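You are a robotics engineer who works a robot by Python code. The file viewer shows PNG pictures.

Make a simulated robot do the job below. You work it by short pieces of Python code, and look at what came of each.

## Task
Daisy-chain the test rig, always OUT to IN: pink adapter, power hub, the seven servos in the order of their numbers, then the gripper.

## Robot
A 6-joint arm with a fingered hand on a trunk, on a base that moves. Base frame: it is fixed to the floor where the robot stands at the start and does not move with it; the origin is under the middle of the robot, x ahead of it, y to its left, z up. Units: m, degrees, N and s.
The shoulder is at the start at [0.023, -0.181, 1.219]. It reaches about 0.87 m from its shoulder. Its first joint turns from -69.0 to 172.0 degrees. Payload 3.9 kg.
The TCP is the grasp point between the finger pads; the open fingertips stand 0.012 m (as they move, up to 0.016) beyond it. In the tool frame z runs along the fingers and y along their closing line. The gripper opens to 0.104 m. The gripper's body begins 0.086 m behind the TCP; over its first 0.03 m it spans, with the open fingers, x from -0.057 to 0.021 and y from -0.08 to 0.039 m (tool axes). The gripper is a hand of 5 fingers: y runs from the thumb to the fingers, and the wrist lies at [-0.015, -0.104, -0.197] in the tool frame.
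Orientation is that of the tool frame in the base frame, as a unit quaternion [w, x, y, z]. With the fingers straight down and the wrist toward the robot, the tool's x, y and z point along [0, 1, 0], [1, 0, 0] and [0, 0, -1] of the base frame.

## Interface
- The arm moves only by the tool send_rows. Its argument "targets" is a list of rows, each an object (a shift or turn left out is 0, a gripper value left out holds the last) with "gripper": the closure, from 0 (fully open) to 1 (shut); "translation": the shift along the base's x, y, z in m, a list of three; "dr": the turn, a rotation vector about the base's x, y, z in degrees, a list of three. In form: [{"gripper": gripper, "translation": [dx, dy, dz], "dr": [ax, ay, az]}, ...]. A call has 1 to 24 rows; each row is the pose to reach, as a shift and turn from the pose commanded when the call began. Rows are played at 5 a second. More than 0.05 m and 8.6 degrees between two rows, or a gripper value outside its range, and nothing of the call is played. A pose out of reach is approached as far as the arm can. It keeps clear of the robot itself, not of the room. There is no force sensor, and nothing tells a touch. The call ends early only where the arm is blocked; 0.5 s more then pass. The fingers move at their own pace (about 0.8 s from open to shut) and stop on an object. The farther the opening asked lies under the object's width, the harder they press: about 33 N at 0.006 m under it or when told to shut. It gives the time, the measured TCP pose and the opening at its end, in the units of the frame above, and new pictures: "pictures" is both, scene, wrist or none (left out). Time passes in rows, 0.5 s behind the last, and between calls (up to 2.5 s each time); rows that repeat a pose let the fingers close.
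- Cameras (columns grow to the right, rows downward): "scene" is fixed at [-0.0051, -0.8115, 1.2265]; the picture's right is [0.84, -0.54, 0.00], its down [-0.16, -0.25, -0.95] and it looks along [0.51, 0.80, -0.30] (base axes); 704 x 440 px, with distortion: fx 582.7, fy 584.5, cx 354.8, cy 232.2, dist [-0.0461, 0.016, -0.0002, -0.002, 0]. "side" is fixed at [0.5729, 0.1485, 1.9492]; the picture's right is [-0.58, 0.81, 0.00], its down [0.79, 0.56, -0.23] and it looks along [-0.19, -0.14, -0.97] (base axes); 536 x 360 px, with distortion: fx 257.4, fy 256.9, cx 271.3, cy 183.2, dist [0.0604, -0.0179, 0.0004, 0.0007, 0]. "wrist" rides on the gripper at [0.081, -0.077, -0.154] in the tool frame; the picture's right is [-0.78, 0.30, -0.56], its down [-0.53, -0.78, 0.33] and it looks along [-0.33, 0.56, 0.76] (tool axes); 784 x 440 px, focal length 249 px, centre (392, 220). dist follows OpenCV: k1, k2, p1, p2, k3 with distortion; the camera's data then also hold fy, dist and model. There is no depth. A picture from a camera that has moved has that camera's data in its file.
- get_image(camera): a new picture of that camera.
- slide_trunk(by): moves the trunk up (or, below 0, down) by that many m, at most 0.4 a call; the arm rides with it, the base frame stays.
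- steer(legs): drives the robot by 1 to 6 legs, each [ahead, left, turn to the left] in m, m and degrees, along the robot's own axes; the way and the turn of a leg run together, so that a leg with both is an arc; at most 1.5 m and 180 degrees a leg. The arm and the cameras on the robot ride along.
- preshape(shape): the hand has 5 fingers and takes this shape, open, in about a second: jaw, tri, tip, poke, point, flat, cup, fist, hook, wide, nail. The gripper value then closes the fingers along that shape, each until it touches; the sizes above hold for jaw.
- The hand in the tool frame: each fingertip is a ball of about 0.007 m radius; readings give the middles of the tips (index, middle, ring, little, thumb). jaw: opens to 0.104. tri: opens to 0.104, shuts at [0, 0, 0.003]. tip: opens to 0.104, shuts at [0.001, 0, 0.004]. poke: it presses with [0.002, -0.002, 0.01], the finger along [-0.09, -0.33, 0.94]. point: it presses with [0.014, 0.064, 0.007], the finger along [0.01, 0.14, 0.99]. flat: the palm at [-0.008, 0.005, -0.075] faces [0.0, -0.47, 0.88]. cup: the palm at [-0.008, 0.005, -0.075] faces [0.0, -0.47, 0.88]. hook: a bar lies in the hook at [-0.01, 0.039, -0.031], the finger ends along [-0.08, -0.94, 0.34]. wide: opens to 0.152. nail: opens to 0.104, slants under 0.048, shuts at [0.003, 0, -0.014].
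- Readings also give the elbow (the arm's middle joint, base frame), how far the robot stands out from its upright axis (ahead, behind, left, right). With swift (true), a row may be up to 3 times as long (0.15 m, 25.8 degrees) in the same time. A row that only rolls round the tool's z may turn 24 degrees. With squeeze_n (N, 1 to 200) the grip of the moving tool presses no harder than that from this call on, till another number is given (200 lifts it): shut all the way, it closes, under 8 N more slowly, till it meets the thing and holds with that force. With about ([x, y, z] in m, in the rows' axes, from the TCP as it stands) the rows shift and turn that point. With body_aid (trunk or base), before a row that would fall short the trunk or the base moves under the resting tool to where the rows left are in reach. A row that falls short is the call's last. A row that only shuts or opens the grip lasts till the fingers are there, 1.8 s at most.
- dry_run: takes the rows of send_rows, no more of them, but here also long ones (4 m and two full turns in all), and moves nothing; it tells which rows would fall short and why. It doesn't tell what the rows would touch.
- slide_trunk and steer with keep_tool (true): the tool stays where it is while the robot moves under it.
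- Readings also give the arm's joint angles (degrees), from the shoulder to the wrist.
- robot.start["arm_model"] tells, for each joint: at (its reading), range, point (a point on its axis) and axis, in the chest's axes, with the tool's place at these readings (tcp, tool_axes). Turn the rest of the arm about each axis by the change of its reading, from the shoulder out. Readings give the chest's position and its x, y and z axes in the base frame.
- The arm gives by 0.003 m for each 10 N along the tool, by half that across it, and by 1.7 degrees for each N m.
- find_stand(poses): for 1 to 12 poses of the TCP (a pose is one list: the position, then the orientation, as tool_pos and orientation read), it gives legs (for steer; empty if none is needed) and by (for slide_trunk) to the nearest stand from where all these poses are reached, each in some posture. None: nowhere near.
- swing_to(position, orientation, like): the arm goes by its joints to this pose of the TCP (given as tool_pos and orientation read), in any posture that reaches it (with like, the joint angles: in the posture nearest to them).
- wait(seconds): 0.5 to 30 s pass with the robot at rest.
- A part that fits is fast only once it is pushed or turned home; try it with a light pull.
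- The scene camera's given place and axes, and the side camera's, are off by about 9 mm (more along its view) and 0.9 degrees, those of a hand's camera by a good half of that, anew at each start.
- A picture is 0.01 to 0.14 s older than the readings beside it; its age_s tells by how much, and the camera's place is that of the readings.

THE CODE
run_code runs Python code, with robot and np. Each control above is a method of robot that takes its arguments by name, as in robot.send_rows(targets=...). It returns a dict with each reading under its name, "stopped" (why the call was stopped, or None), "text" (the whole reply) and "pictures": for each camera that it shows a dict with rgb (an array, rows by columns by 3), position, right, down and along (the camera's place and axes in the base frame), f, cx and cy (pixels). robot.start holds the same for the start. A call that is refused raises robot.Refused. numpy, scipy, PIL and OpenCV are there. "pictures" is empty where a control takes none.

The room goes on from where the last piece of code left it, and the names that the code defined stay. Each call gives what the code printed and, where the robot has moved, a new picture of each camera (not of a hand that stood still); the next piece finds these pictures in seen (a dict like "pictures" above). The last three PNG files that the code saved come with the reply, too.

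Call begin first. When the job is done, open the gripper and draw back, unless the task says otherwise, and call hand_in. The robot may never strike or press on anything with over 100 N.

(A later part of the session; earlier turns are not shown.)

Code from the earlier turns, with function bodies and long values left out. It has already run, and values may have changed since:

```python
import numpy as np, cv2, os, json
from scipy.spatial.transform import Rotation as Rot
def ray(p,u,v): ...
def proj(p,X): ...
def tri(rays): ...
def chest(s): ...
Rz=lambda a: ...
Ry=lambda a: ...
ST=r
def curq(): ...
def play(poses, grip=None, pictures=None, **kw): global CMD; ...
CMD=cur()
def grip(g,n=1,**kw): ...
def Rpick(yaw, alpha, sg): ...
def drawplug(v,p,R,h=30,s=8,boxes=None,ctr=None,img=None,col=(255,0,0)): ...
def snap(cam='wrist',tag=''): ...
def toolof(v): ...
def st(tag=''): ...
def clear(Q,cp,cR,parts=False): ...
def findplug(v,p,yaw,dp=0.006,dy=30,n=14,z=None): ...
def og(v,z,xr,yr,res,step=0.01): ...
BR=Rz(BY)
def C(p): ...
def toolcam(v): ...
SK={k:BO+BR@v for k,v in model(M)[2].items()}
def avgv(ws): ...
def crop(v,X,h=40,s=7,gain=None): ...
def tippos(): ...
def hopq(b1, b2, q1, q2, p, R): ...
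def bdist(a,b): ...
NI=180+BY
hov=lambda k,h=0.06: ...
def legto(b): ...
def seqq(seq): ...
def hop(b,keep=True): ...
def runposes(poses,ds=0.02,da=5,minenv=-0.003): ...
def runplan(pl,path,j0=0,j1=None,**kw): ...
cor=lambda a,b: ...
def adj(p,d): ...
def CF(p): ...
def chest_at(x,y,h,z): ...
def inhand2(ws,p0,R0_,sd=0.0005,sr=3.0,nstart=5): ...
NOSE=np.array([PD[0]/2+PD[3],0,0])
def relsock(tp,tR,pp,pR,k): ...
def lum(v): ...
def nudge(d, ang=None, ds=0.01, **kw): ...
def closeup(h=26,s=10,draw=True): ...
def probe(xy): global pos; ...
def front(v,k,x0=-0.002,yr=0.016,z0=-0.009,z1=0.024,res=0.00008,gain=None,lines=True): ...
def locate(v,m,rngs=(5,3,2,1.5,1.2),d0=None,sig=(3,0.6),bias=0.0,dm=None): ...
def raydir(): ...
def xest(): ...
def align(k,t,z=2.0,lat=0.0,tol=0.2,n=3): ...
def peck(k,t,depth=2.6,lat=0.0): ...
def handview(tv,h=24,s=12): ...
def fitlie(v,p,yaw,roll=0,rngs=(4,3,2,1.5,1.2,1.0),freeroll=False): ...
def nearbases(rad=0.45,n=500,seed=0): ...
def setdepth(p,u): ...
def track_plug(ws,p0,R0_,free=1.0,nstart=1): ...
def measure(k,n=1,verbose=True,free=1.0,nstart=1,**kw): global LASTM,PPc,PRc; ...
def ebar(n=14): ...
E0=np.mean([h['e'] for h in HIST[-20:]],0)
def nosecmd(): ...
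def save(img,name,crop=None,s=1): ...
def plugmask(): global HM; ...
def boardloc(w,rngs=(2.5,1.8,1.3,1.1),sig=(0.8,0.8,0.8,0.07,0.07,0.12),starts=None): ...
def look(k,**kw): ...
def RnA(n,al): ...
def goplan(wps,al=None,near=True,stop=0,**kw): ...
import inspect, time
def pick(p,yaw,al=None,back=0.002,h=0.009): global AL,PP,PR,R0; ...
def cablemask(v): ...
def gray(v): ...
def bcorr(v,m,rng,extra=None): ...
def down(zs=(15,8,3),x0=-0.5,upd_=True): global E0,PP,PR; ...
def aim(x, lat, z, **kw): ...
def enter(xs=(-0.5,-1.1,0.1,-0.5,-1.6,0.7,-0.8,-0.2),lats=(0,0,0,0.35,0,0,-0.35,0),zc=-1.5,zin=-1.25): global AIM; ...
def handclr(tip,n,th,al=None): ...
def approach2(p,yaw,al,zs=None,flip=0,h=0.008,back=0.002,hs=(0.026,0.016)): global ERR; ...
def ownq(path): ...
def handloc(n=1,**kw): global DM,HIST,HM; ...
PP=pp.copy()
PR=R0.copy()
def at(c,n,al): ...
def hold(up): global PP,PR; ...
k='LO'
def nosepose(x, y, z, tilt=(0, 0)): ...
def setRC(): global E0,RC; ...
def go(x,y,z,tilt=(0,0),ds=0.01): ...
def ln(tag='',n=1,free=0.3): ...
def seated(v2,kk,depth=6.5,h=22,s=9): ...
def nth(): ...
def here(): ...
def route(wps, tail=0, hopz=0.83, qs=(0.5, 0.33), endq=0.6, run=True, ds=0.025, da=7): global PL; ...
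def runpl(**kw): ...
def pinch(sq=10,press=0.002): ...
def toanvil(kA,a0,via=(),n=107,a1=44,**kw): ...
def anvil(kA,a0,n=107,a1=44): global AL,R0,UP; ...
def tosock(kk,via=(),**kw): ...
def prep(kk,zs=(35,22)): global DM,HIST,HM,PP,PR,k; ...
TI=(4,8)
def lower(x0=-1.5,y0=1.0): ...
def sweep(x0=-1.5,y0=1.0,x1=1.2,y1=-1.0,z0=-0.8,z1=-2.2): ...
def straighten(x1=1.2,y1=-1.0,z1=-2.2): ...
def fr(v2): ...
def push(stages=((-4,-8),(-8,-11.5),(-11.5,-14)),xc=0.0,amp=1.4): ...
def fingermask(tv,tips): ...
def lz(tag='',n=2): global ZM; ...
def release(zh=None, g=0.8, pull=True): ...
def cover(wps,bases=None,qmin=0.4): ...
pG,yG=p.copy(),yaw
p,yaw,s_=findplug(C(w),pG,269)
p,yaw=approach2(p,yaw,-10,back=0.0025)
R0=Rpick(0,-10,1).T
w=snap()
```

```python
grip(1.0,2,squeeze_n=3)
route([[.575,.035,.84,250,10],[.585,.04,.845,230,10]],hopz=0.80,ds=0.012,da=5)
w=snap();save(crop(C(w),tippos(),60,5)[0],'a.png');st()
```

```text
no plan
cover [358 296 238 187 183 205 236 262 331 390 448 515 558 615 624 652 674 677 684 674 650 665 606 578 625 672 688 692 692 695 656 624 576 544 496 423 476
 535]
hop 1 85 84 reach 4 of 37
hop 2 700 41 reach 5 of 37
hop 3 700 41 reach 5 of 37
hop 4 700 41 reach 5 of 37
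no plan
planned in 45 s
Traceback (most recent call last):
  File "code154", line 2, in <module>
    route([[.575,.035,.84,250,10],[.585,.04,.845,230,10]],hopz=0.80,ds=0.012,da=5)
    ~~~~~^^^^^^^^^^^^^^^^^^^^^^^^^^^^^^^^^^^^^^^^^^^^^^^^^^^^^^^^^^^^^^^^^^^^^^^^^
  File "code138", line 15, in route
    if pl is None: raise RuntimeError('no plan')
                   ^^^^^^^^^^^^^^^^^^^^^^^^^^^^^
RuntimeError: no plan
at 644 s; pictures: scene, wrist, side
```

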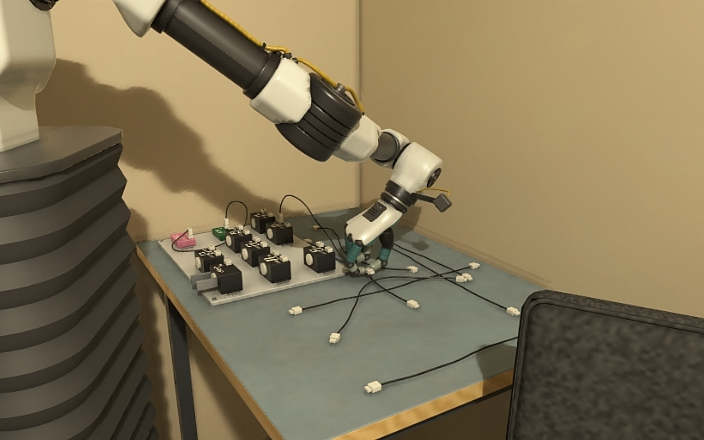

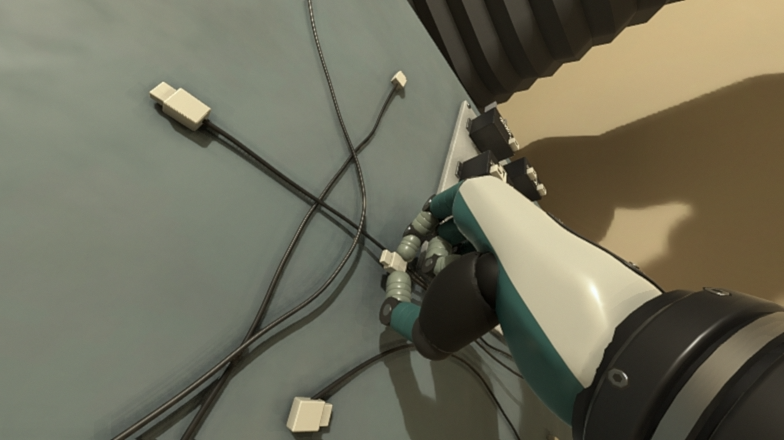

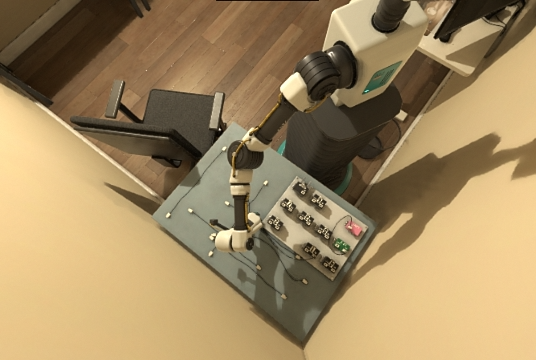

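```python
src=inspect.getsource(route).replace("wps=[here()]+[list(w) for w in wps];","h0=here();h0[3]=wps[0][3]+wrap(h0[3]-wps[0][3]);wps=[h0]+[list(w) for w in wps];")
ROUTE_SRC=src;exec(src)
route([[.575,.035,.84,250,10],[.585,.04,.845,230,10]],hopz=0.80,ds=0.012,da=5)
w=snap();save(crop(C(w),tippos(),60,5)[0],'a.png');st()
```

```text
same stand, u 0.88
planned in 0 s
 dp [-0.2 -0.6 -1.5] w 0.0083 [0.0029, 0.0107, -0.0136] [0.0032, -0.0132, -0.0154]
at 646 s; pictures: scene, wrist, side, a.png
```

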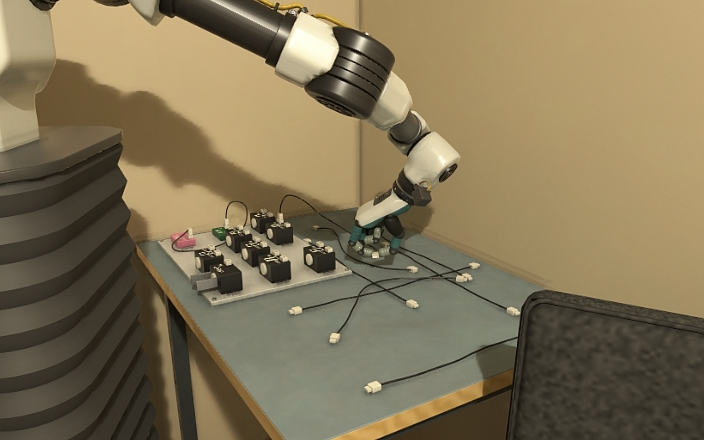

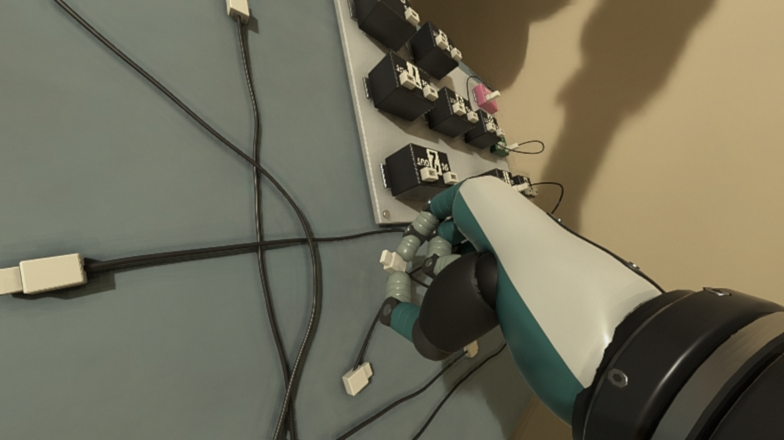

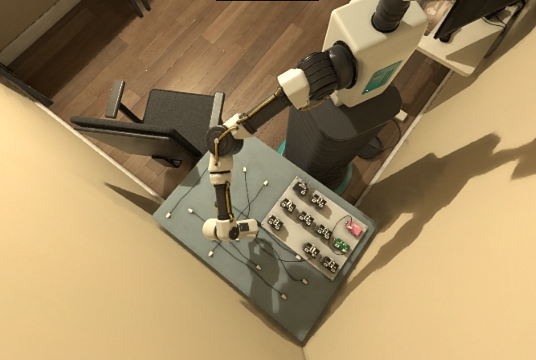

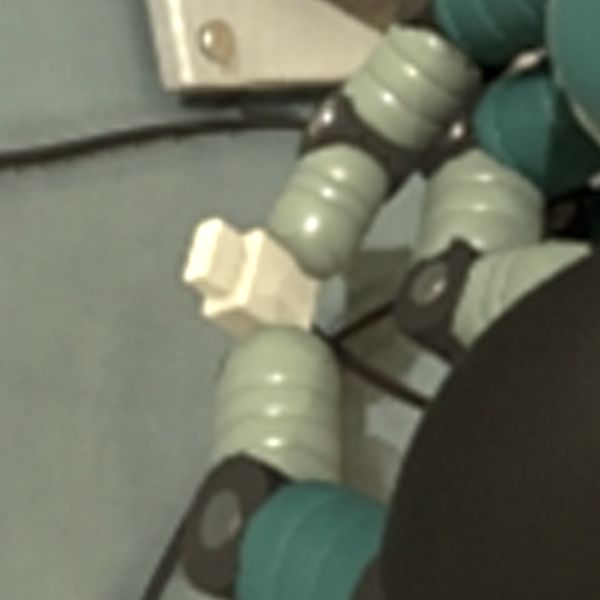

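```python
grip(1.0,2,squeeze_n=8)
toanvil('2O',-10,via=[[.585,.06,.885,200,10],[.55,.085,.89,130,10]])
save(anvil('2O',-10),'a.png')
```

```text
base [-0.02  0.08 60.6   1.33] poses 0 0 u 0.97 [ -11.   64.   68.  110.  -73. -117.] [ -11.   64.   68.  110.  -73. -117.]
base [-0.07 -0.11 59.97  1.25] poses 0 21 u 0.93 [  34.   44.   55.   74.  -94. -104.] [-13.  46. 106.  26. -34.  80.]
planned in 6 s
hop to [-0.071 -0.108 60.1    1.252] want [-0.071 -0.109 59.969  1.25 ] u 0.7 tool moved [-1.3  4.9 -2.6] q [  32.   44.   58.   75.  -93. -101.]
hover dp [-0.3 -0.3  0.1] w 0.0082 [0.0029, 0.0107, -0.0136] [0.0025, -0.0129, -0.0144]
loc e [ 1.2 -0.1 -0.7] d [-0.5  0.2 -0.5 -0.  -0.   0. ] (62, 84, array([0.07, 0.1 , 0.2 , 0.08, 0.1 , 0.04]))
loc e [ 1.9 -0.6 -0.6] d [ 0.9 -0.5 -0.1 -0.  -0.   0. ] (54, 72, array([0.07, 0.09, 0.19, 0.09, 0.09, 0.04]))
loc e [ 1.4 -0.5  1.1] d [ 1.1 -0.4 -0.4  0.   0.2  0.1] (139, 168, array([0.11, 0.16, 0.33, 0.06, 0.08, 0.03]))
tip mid over rim [ 0.4 -1.3  5.7] lag 1.8
loc e [ 1.9 -0.5  0.5] d [ 0.6  0.2  0.8 -0.   0.3  0.1] (135, 161, array([0.11, 0.15, 0.33, 0.06, 0.08, 0.03]))
up 11.5
held dp [-1.1 -1.5 -0.8] w 0.0075 [0.0037, 0.0107, -0.013] [0.0017, -0.0116, -0.016]
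   fit 18.7 p [  4.88   0.17 -13.06] mid [-2.5  0.8 -0.5] rpy [ 0.9 -0.6  3.2] px [398.14 264.11]
PP [  4.39   1.02 -11.77] rpy [-0.  -0.1  3.2] score 19
at 675 s; pictures: scene, wrist, side, a.png
```

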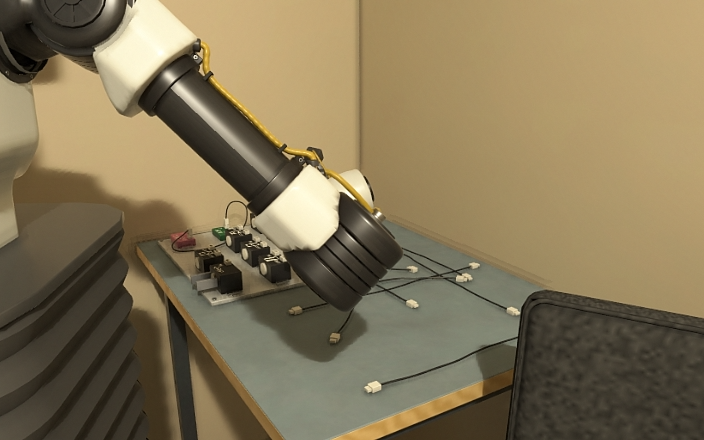

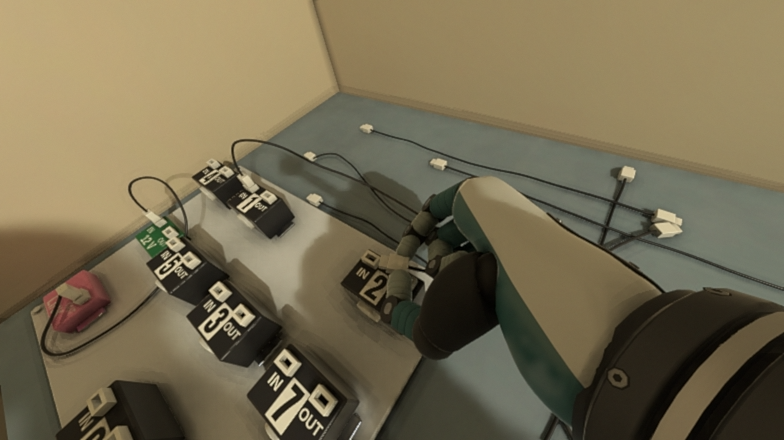

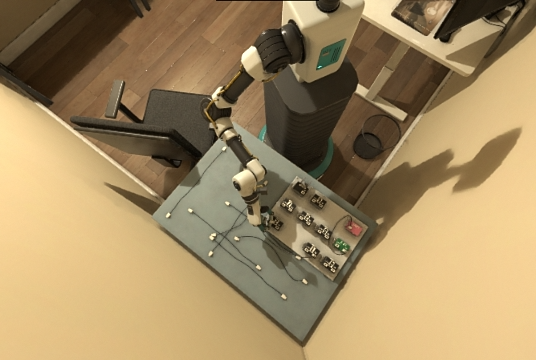

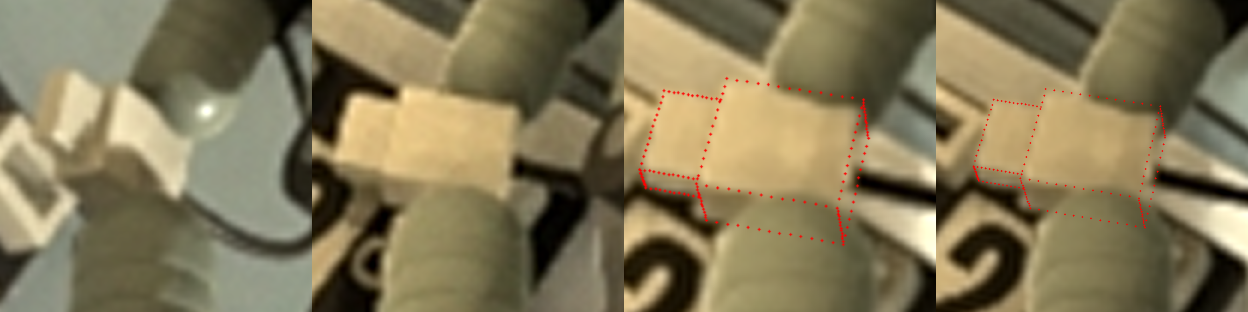

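```python
route([[.56,.11,.90,110,-40],[.67,.21,.915,135,-5],[.68,.32,.93,165,25],[.59,.347,.94,NI,46],[.50,.347,.94,NI,46],[.44,.352,.905,NI,46],[*hov('HO',0.05),NI,46],[*hov('HO',0),NI,38],[*hov('HO',-0.008),NI,46]],tail=2,hopz=0.86,endq=0.7)
v=snap('side');s=snap('scene')
save(og(CF(v),0.84,(0.3,0.75),(0.1,0.5),0.0006,0.05),'a.png');save(s,'b.png',(180,150,420,310),4)
```

```text
base [-0.07 -0.11 60.2   1.25] poses 0 5 u 1.3 [-14.  45. 106.  26. -33.  80.] [ 31.  34.  73.  36. -65.  21.]
base [-0.05 -0.05 63.39  1.25] poses 5 14 u 1.3 [  7.  52.  91.  48. -56.  37.] [ 37.  16.  71.   1. -58. -38.]
base [-0.15 -0.04 76.04  1.25] poses 14 24 u 1.3 [ 35.  41.  58.  21. -48. -38.] [ 15.  18.  79. -15. -46. -19.]
planned in 10 s
hop to [-0.051 -0.054 63.6    1.251] want [-0.05  -0.049 63.393  1.251] u 0.94 tool moved [ 0.3 -2.8  0.9] q [  7.  53.  92.  48. -56.  38.]
hop to [-0.15  -0.039 75.6    1.252] want [-0.153 -0.042 76.038  1.25 ] u 0.94 tool moved [-0.9  1.8 -1.4] q [ 34.  41.  61.  21. -49. -37.]
at 694 s; pictures: scene, wrist, side, a.png, b.png
```

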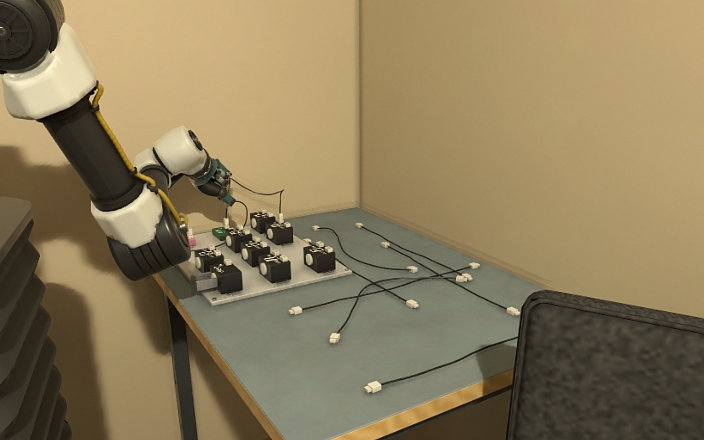

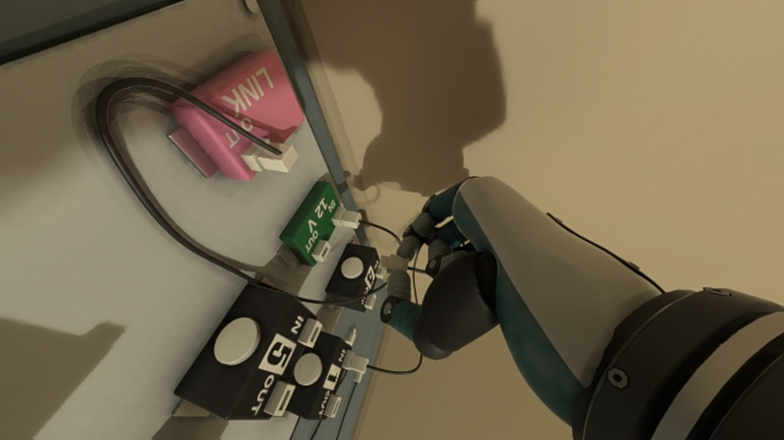

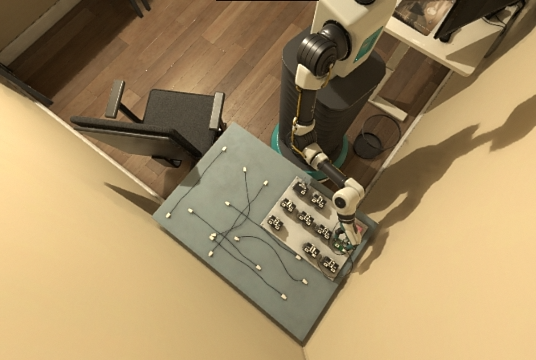

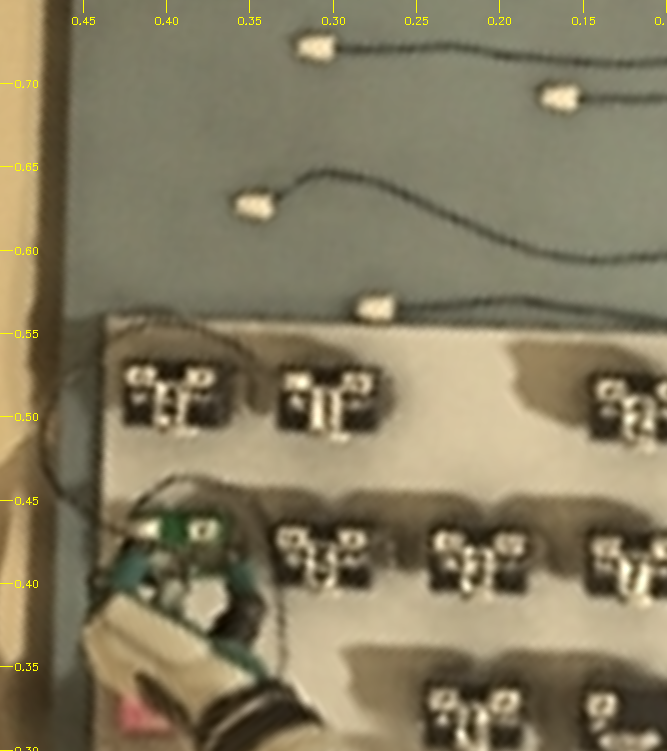

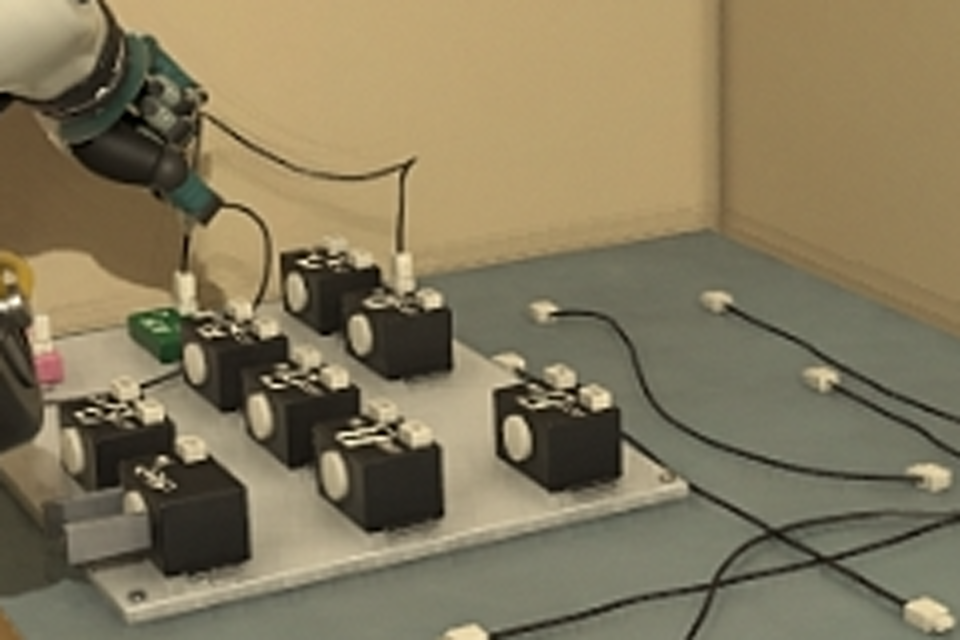

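```python
w=snap();tp_,tR_=toolof(w)
X,err=tri([ray(CF(s),233,201.7),ray(C(w),386,310)]);print('thumb IP',np.round((X-tp_)@tR_*1000,1),err)
X,err=tri([ray(CF(s),223.5,195.5),ray(C(w),428,335)]);print('thumb MCP',np.round((X-tp_)@tR_*1000,1),err)
tv=toolcam(w);im=cv2.resize(w['rgb'][180:380,360:520],None,fx=5,fy=5,interpolation=cv2.INTER_CUBIC)
TH=np.array([[0.002,-0.012,-0.0155,0.0082],[0.002,-0.025,-0.0155,0.009],[0.002,-0.037,-0.0165,0.009],[0.001,-0.043,-0.032,0.0095],[0.0,-0.046,-0.048,0.013],[0.0035,0.0105,-0.0135,0.007],[0.004,0.024,-0.019,0.007],[0.005,0.036,-0.034,0.008]])
for c in TH:
    u=proj(tv,c[:3])[0];d=c[:3]-tv['position'];cv2.circle(im,(int((u[0]-360)*5),int((u[1]-180)*5)),int(c[3]*250/(d@tv['along'])*5),(255,0,0),1)
s2=CF(s);im2=cv2.resize(s['rgb'][160:220,195:255],None,fx=16.67,fy=16.67,interpolation=cv2.INTER_CUBIC)
for c in TH:
    X=tp_+tR_@c[:3];u=proj(s2,X)[0];cv2.circle(im2,(int((u[0]-194.5)*16.67),int((u[1]-159.5)*16.67)),int(c[3]*583/((X-s2['position'])@s2['along'])*16.67),(255,0,0),1)
save(np.hstack([im,im2[:1000]]),'a.png')
```

```text
thumb IP [  0.1 -31.1 -12.5] [np.float64(0.0024289763144600515), np.float64(0.002428976314460031)]
thumb MCP [ -1.2 -45.4 -48.1] [np.float64(0.0028168993130387476), np.float64(0.002816899313038625)]
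at 694 s; pictures: a.png
```

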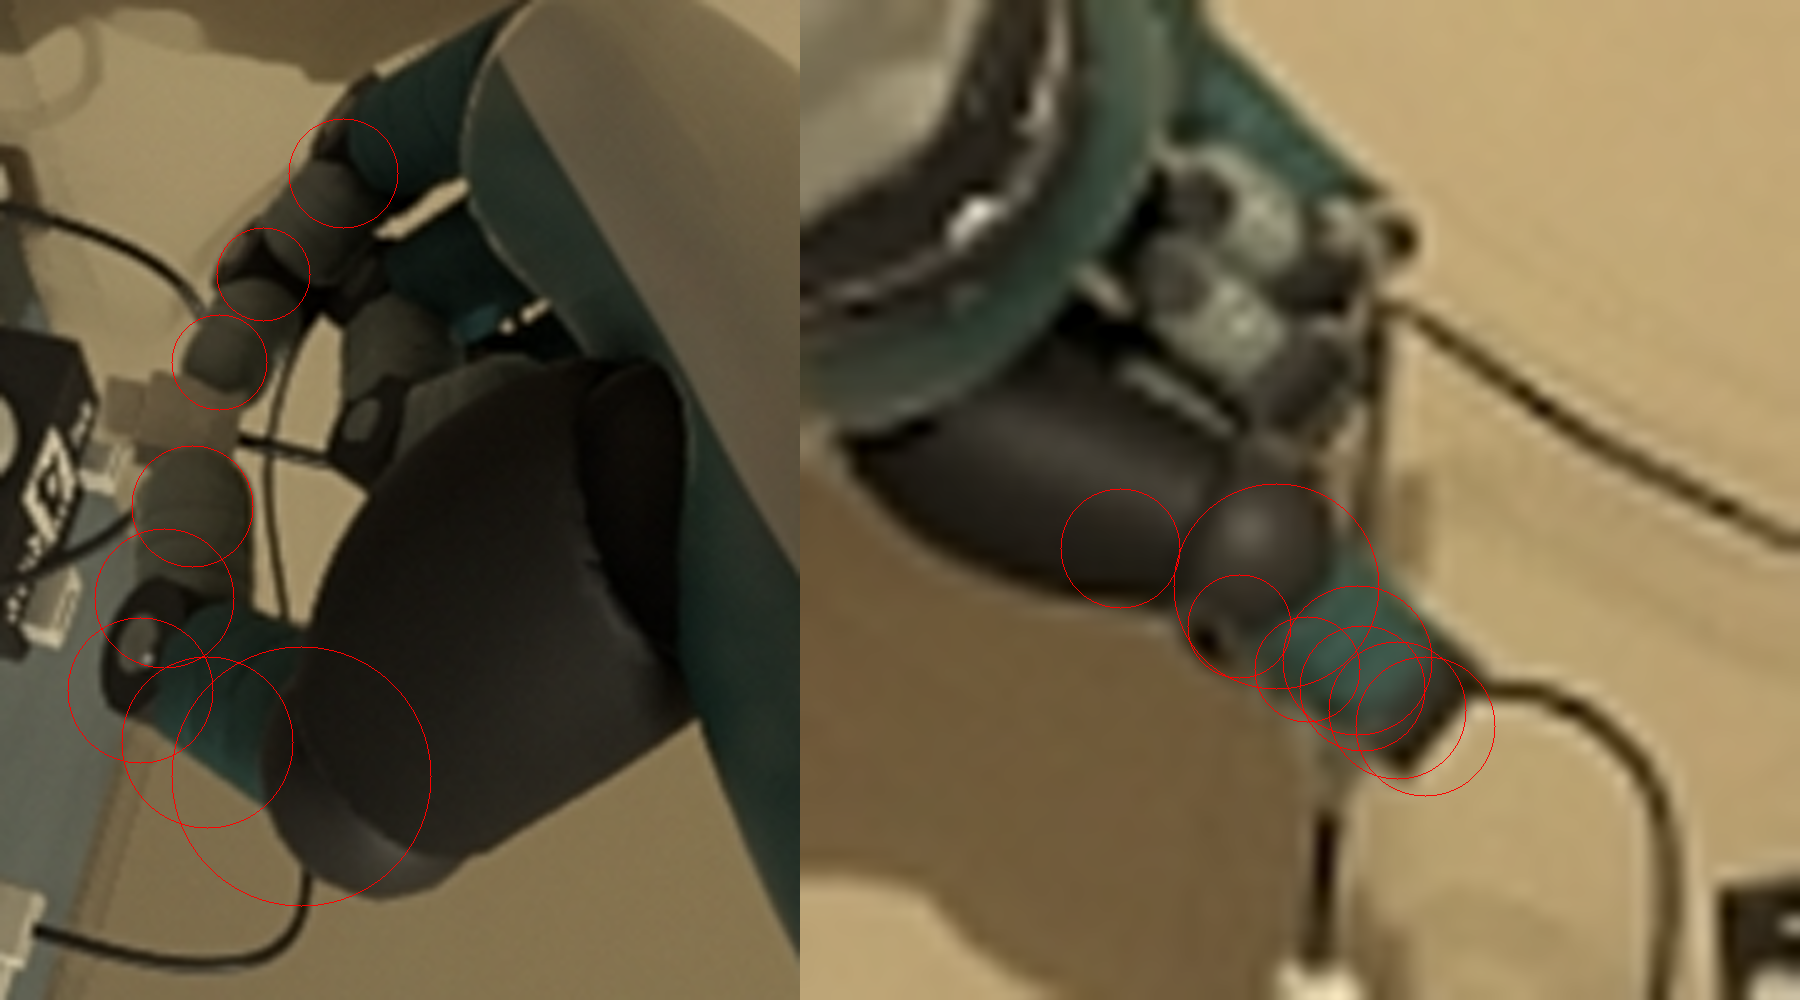

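```python
save(prep('HO'),'a.png')
a1=lower();z,im=sweep();save(np.hstack([a1,im]),'b.png')
```

```text
rel [-5.75 -1.62 48.51] lat 1.17 ang [-2.3  3.3 -0.1] | e [-0.75 -2.22 -1.26] d [-0.9 -1.8 -0.8] 64 0.31 | plug 32 [ 0.05 -0.66  0.05] -0.7 w 0.0066
rel [ 0.77 -0.56 35.43] lat -0.95 ang [-0.3 -2.   0.3] | e [-0.45 -2.94 -0.91] d [-0.5 -0.7 -1.5] 58 0.38 | plug 32 [ 0.03 -0.43  0.03] -0.3 w 0.0066
rel [ 0.11  0.72 22.75] lat 0.66 ang [-2.5 -0.3 -0. ] | e [-0.39 -2.02 -0.53] d [-1.  -2.2 -0.3] 38 0.42 | plug 29 [-0.24 -0.06 -0.23] 2.1 w 0.0066
PP [  4.42   0.59 -11.74] yaws [np.float64(2.5), np.float64(2.9), np.float64(5.3)]
12 aim [-1.5  1.  12. ] at [-1.82  1.03 13.49] lat 2.02 lag [-0.3  0.1  1.3] plug [-0.1 -0.1 -0.1] w 0.0066
6 aim [-1.5  1.   6. ] at [-1.84  1.12  7.51] lat 2.12 lag [-0.3  0.1  1.7] plug [ 0.2 -0.   0.1] w 0.0066
2.5 aim [-1.5  1.   2.5] at [-1.6   1.5   2.63] lat 2.37 lag [-0.1  0.5  0.2] plug [ 0. -0.  0.] w 0.0066
touch aim [-1.5  1.  -0.8] at [-2.15  1.69 -0.56] lat 2.85 lag [-0.6  1.   0.4] plug [ 0.1 -0.3  0.1] w 0.0069
swept aim [ 1.2 -1.  -2.2] at [ 1.5   1.42 -1.61] lat 0.58 lag [0.2 1.5 0.1] plug [-0.3  1.  -0.3] w 0.0067
at 701 s; pictures: scene, wrist, side, a.png, b.png
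```

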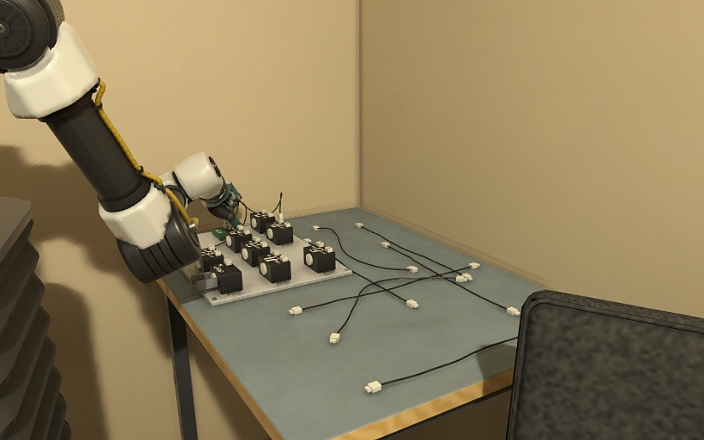

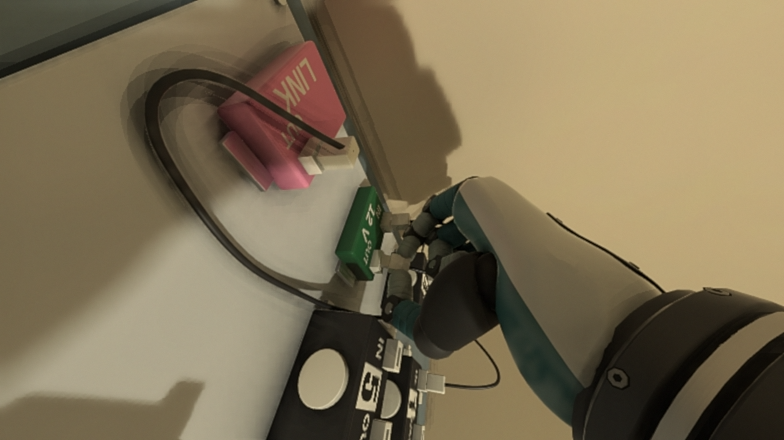

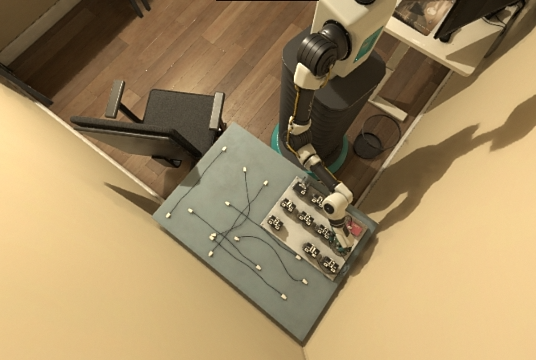

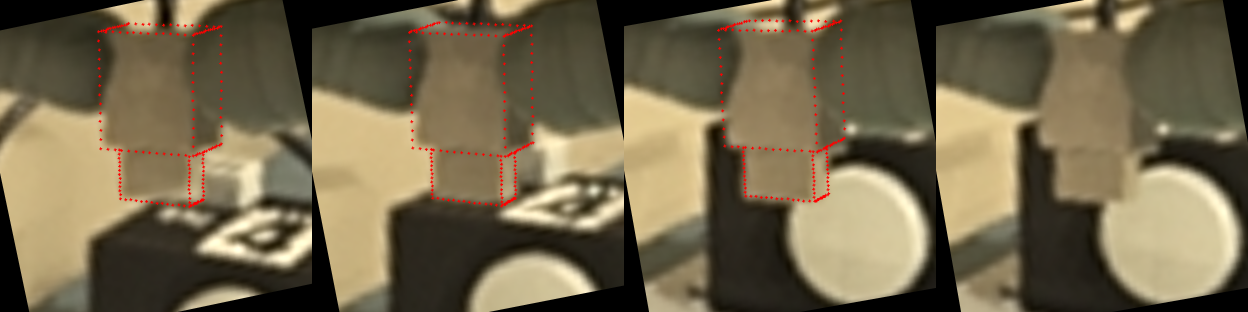

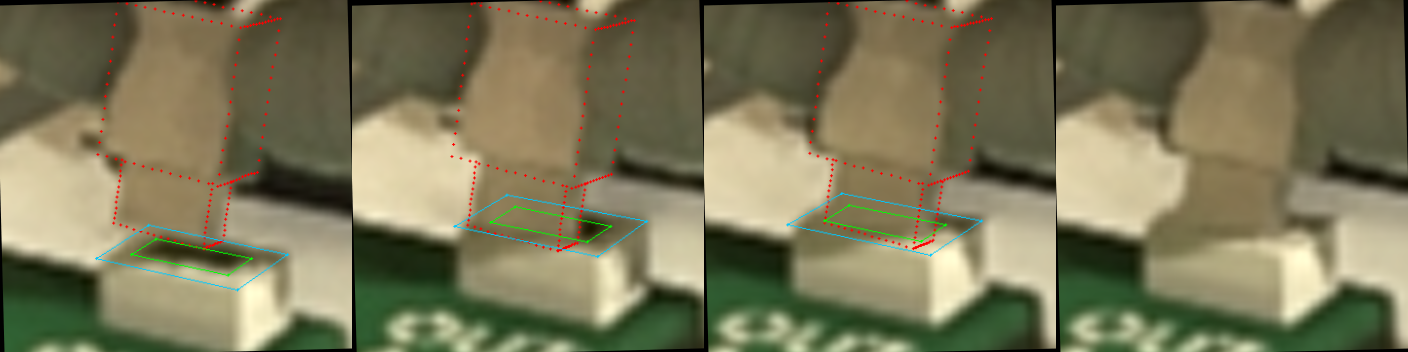

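```python
def straighten(x1=1.2,y1=-1.0,z1=-2.2,xe=0,ye=0):
    play([nosepose(x1+(xe-x1)*s,y1+(ye-y1)*s,z1+(-3.2-z1)*s,np.array(TI)*(1-s)) for s in np.linspace(0,1,7)[1:]]);return lz('straight')[0]
straighten(xe=0.7,ye=-0.5);ims=[closeup(22,8),closeup(22,8,False)]
for x,y in ((-0.3,-1.2),(1.2,0.3)):
    go(x,y,-3.5,ds=0.0005);z,lag=lz('rock');ims.append(closeup(22,8,False))
save(np.hstack(ims),'a.png')
```

```text
straight aim [ 0.7 -0.5 -3.2] at [ 1.09  1.03 -0.89] lat 0.47 lag [0.4 0.3 1.7] plug [-0.3 -0.5 -0.3] w 0.0066
rock aim [-0.3 -1.2 -3.5] at [ 0.47  0.87 -0.49] lat 0.63 lag [0.8 0.9 2.2] plug [-0.5 -0.6 -0.5] w 0.0066
rock aim [ 1.2  0.3 -3.5] at [ 0.78  1.19 -0.8 ] lat 0.80 lag [-0.4 -0.   2.1] plug [-0.3 -1.1 -0.3] w 0.0065
at 705 s; pictures: scene, wrist, side, a.png
```

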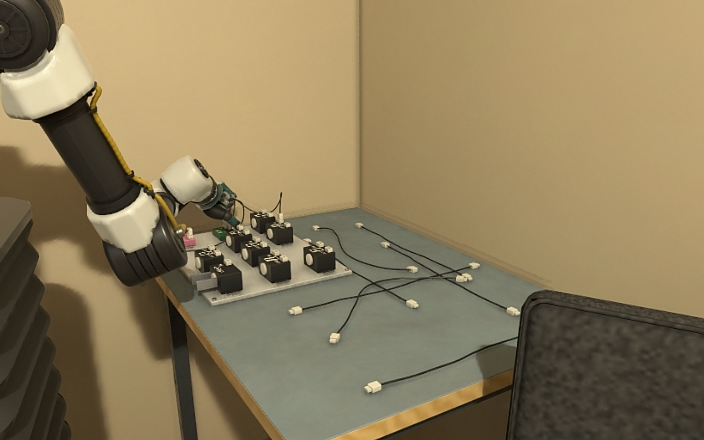

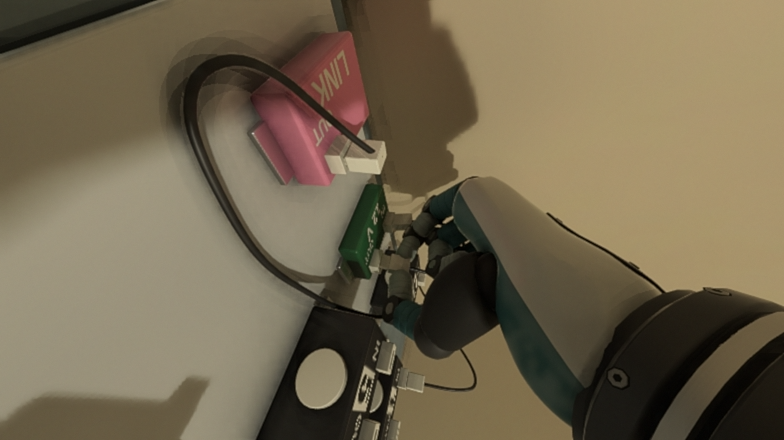

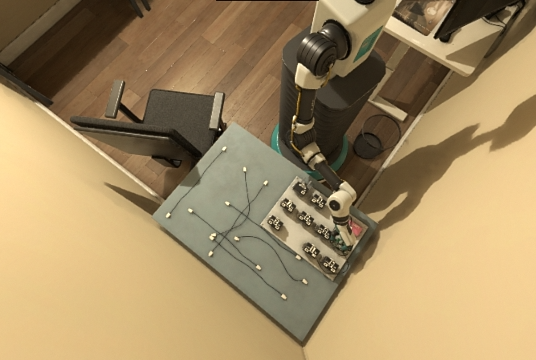

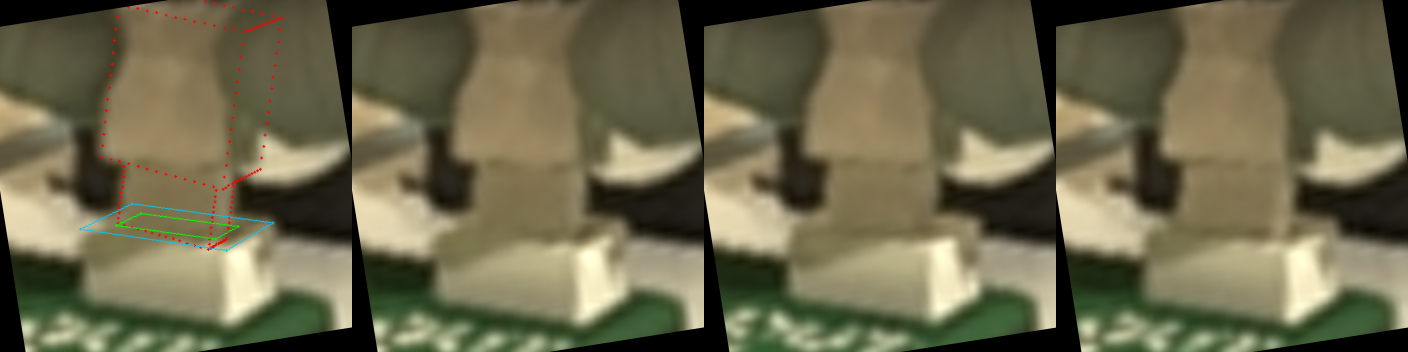

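```python
go(0.7,-0.3,6,ds=0.003)
def fitpitch(ws,pitches=(-16,-8,0,8,16,24),yaws=(-2,3,8),verbose=True):
    out=[];piv=PP+PR@[-0.0015,0,0]
    for ph in pitches:
        b=[]
        for yw in yaws:
            R=R0@Ry(-ph)@Rz(yw) if False else R0@Rot.from_rotvec([0,ph,0],degrees=True).as_matrix()@Rz(yw)
            p_,R_,s_,x,tv=track_plug(ws,piv+R@[0.0015,0,0],R,1.5,1);b.append((s_,p_,R_))
        s_,p_,R_=max(b,key=lambda t:t[0]);out.append((ph,s_,p_,R_))
        if verbose: print(ph,round(s_,1),np.round(p_*1000,1),np.round(Rot.from_matrix(R0.T@R_).as_rotvec(degrees=True),1))
    return out,tv
ws=[snap() for i in range(4)];out,tv=fitpitch(ws)
save(np.vstack([np.hstack([drawplug(tv,o[2],o[3],h=20,s=10,ctr=PP+PR@[0.003,0,0]) for o in out[i:i+3]]) for i in (0,3)]),'a.png')
save(crop(tv,PP+PR@[0.003,0,0],20,20)[0],'b.png');print(R0@[0,0,1])
```

```text
-16 12.2 [  4.5  -0.  -12.3] [ -0.6 -15.9   5.6]
-8 14.9 [  4.2   0.  -12.2] [ 0.1 -8.1  1.9]
0 18.2 [  4.6   0.9 -11.6] [ 0.1 -0.   4.4]
8 16.3 [  4.7   0.9 -11.2] [0.1 7.9 1.2]
16 15.5 [  4.5   1.  -11.1] [ 1.  16.   5.8]
24 14.5 [  4.4   1.1 -10.9] [ 0.7 24.   2.3]
[ 0.6947  0.     -0.7193]
at 706 s; pictures: scene, wrist, side, a.png, b.png
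```

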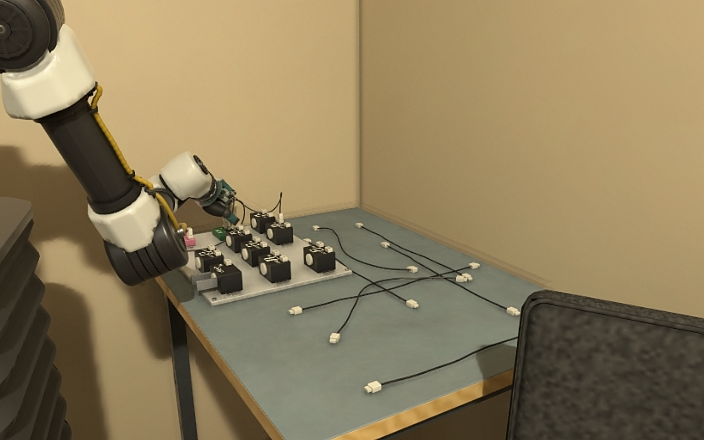

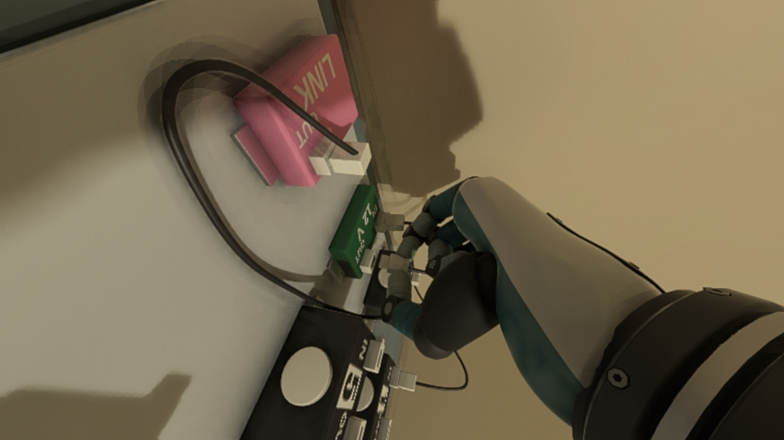

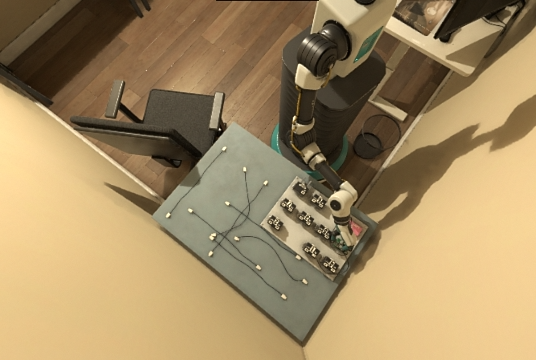

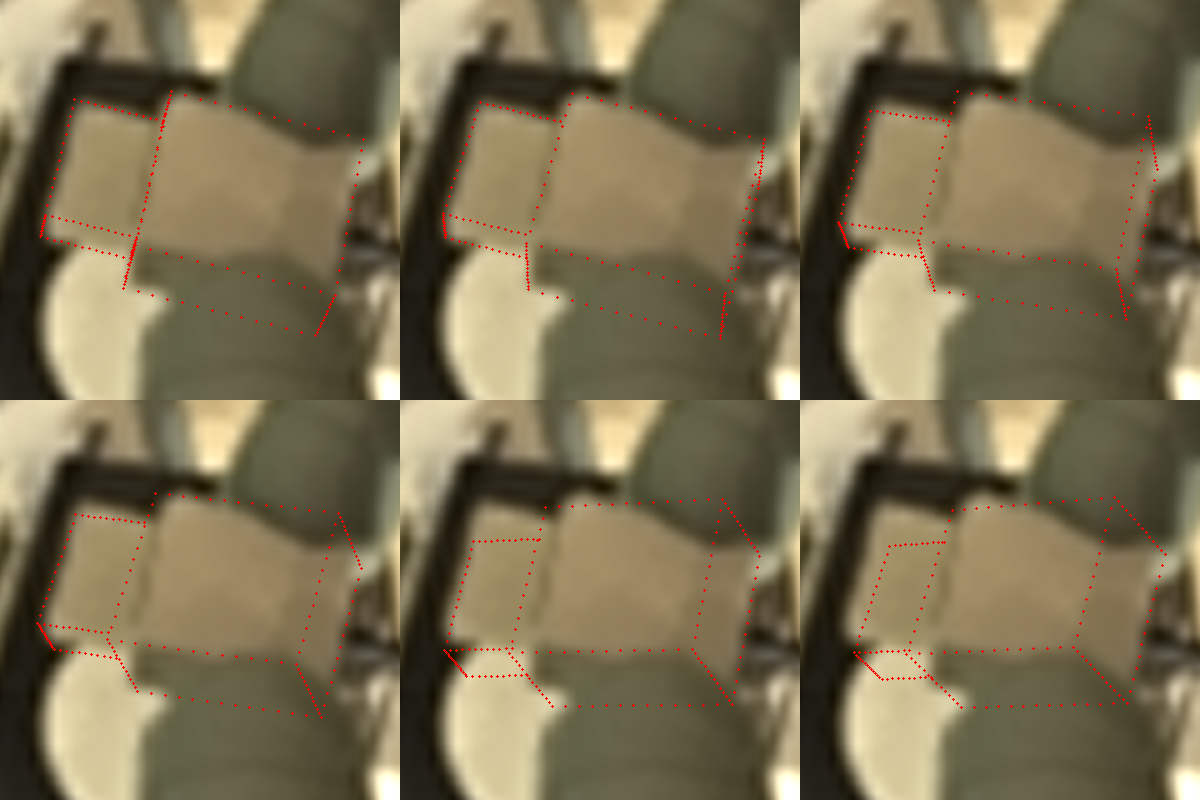

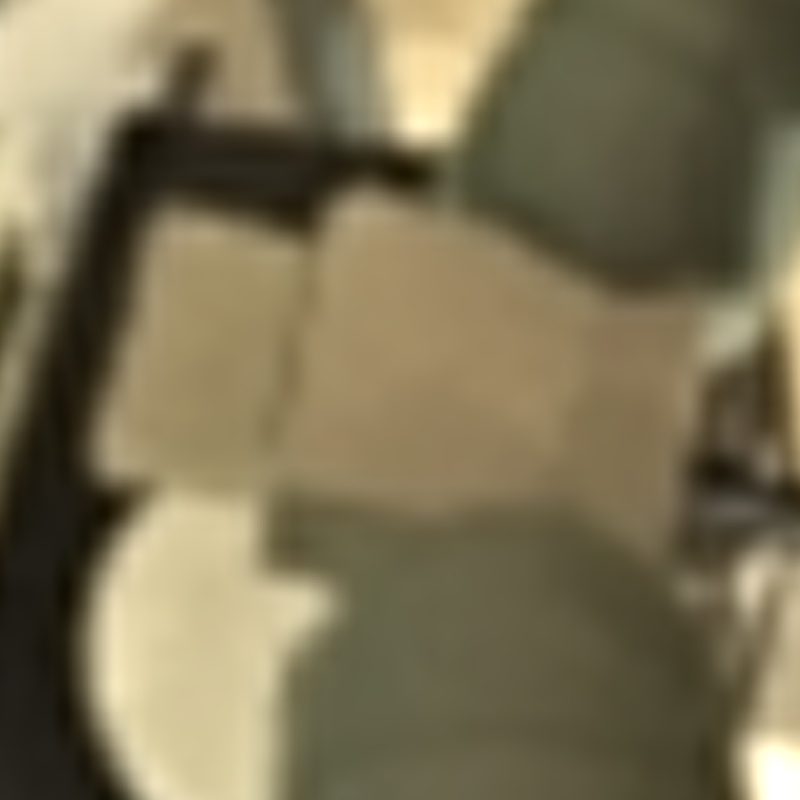

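```python
def hand(tag=''):
    w=avgv([snap() for i in range(2)]);tp,tR,v2,d,info=boardloc(w,rngs=(3,2.2,1.6,1.2),starts=[(0,0,1.3),(0,0,-1.3),(0,1.2,0),(0,-1.2,0)]);e=(tp-CMD[0])@BR*1000-E0
    h=(tp+tR@(PP+PR@NOSE)-SK[k])@BR*1000;print(tag,'lag',np.round(e,1),'hand',np.round(h,2),info[:2],info[2][:3],ST['grip_width']);return h,v2
go(12.5,0,6,ds=0.004);hand();go(12.5,0,-2,ds=0.003);h,v2=hand();ims=[crop(v2,SK[k]+[0.007,0,0.005],22,8)[0]]
for x in (9,7,6):
    go(x,0,-2,ds=0.001);h,v2=hand(x);ims.append(crop(v2,SK[k]+[0.007,0,0.005],22,8)[0])
    if h[0]<6.9: break
save(np.hstack(ims),'a.png')
```

```text
lag [-0.3  1.8 -1. ] hand [12.18  1.67  5.01] (21, 28) [0.41 0.1  0.2 ] 0.0067
 lag [0.1 2.3 2.5] hand [12.54  2.26  0.53] (20, 26) [0.36 0.1  0.18] 0.0066
9 lag [0.2 1.2 1.5] hand [ 9.14  1.2  -0.49] (20, 29) [0.44 0.11 0.19] 0.0065
7 lag [1.  1.6 1.3] hand [ 7.96  1.62 -0.63] (20, 27) [0.41 0.11 0.19] 0.0065
6 lag [1.  1.3 1.5] hand [ 6.95  1.26 -0.48] (20, 28) [0.42 0.11 0.19] 0.0065
at 711 s; pictures: scene, wrist, side, a.png
```

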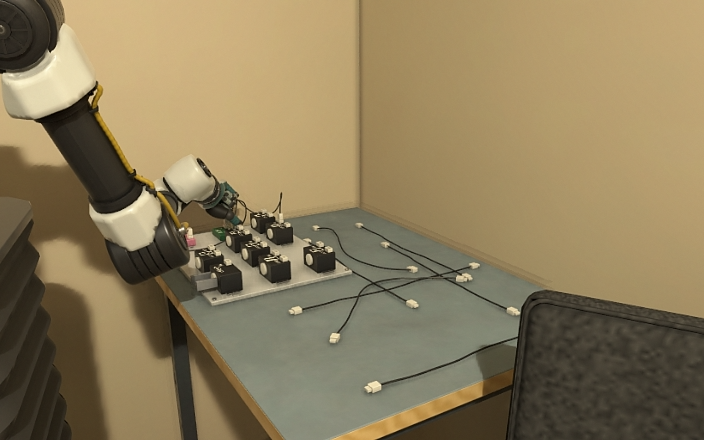

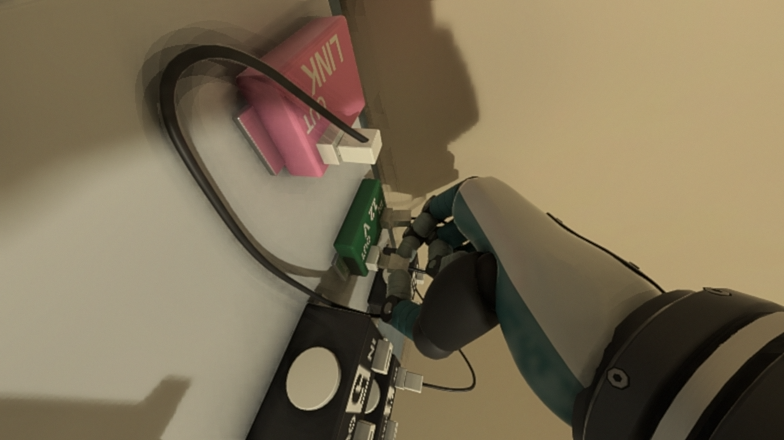

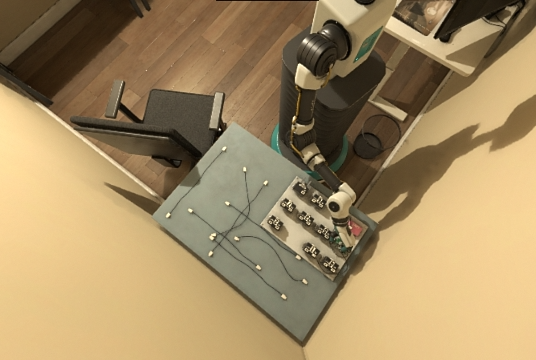

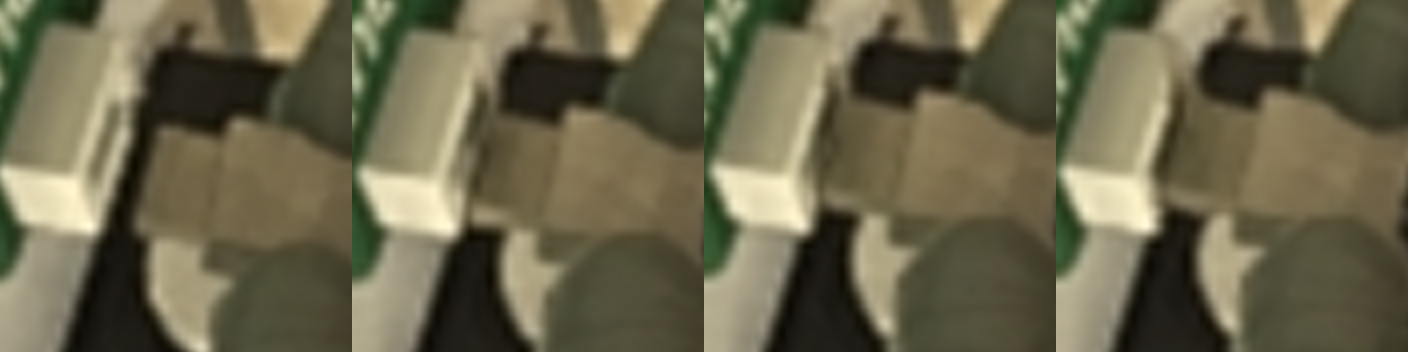

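```python
st();env,slf=clear(curq()[None],*chest(ST),True);print(np.round(env[0]*1000))
go(8,0,-2,ds=0.002);h,v2=hand();st()
go(8,0,-4.5,ds=0.0015);h,v2=hand();st()
v=snap('side');s=snap('scene')
save(np.hstack([crop(CF(v),SK[k]+[0,-0.02,0.02],25,14)[0],crop(CF(s),SK[k]+[0,-0.02,0.02],25,14)[0]]),'a.png');save(crop(v2,SK[k]+[0,-0.015,0.01],70,7)[0],'b.png')
```

```text
dp [0.8 0.6 3.1] w 0.0065 [0.0034, 0.0103, -0.0123] [0.0023, -0.0109, -0.0145]
[ 90. 100. 172.  92.  48.  52.  73.  64.  74.  73.  48.  69.  66.  42.  30.  21.  46.  10.]
 lag [-0.8  1.3  1.5] hand [ 7.13  1.32 -0.39] (20, 28) [0.41 0.11 0.19] 0.0065
 dp [-0.8  0.7  3. ] w 0.0065 [0.0034, 0.0103, -0.0123] [0.0023, -0.0109, -0.0145]
 lag [-0.5  1.3  3.5] hand [ 7.49  1.25 -0.96] (20, 26) [0.4  0.11 0.18] 0.0065
 dp [-0.9 -1.   4.4] w 0.0065 [0.0034, 0.0103, -0.0123] [0.0023, -0.0109, -0.0145]
at 712 s; pictures: scene, wrist, side, a.png, b.png
```

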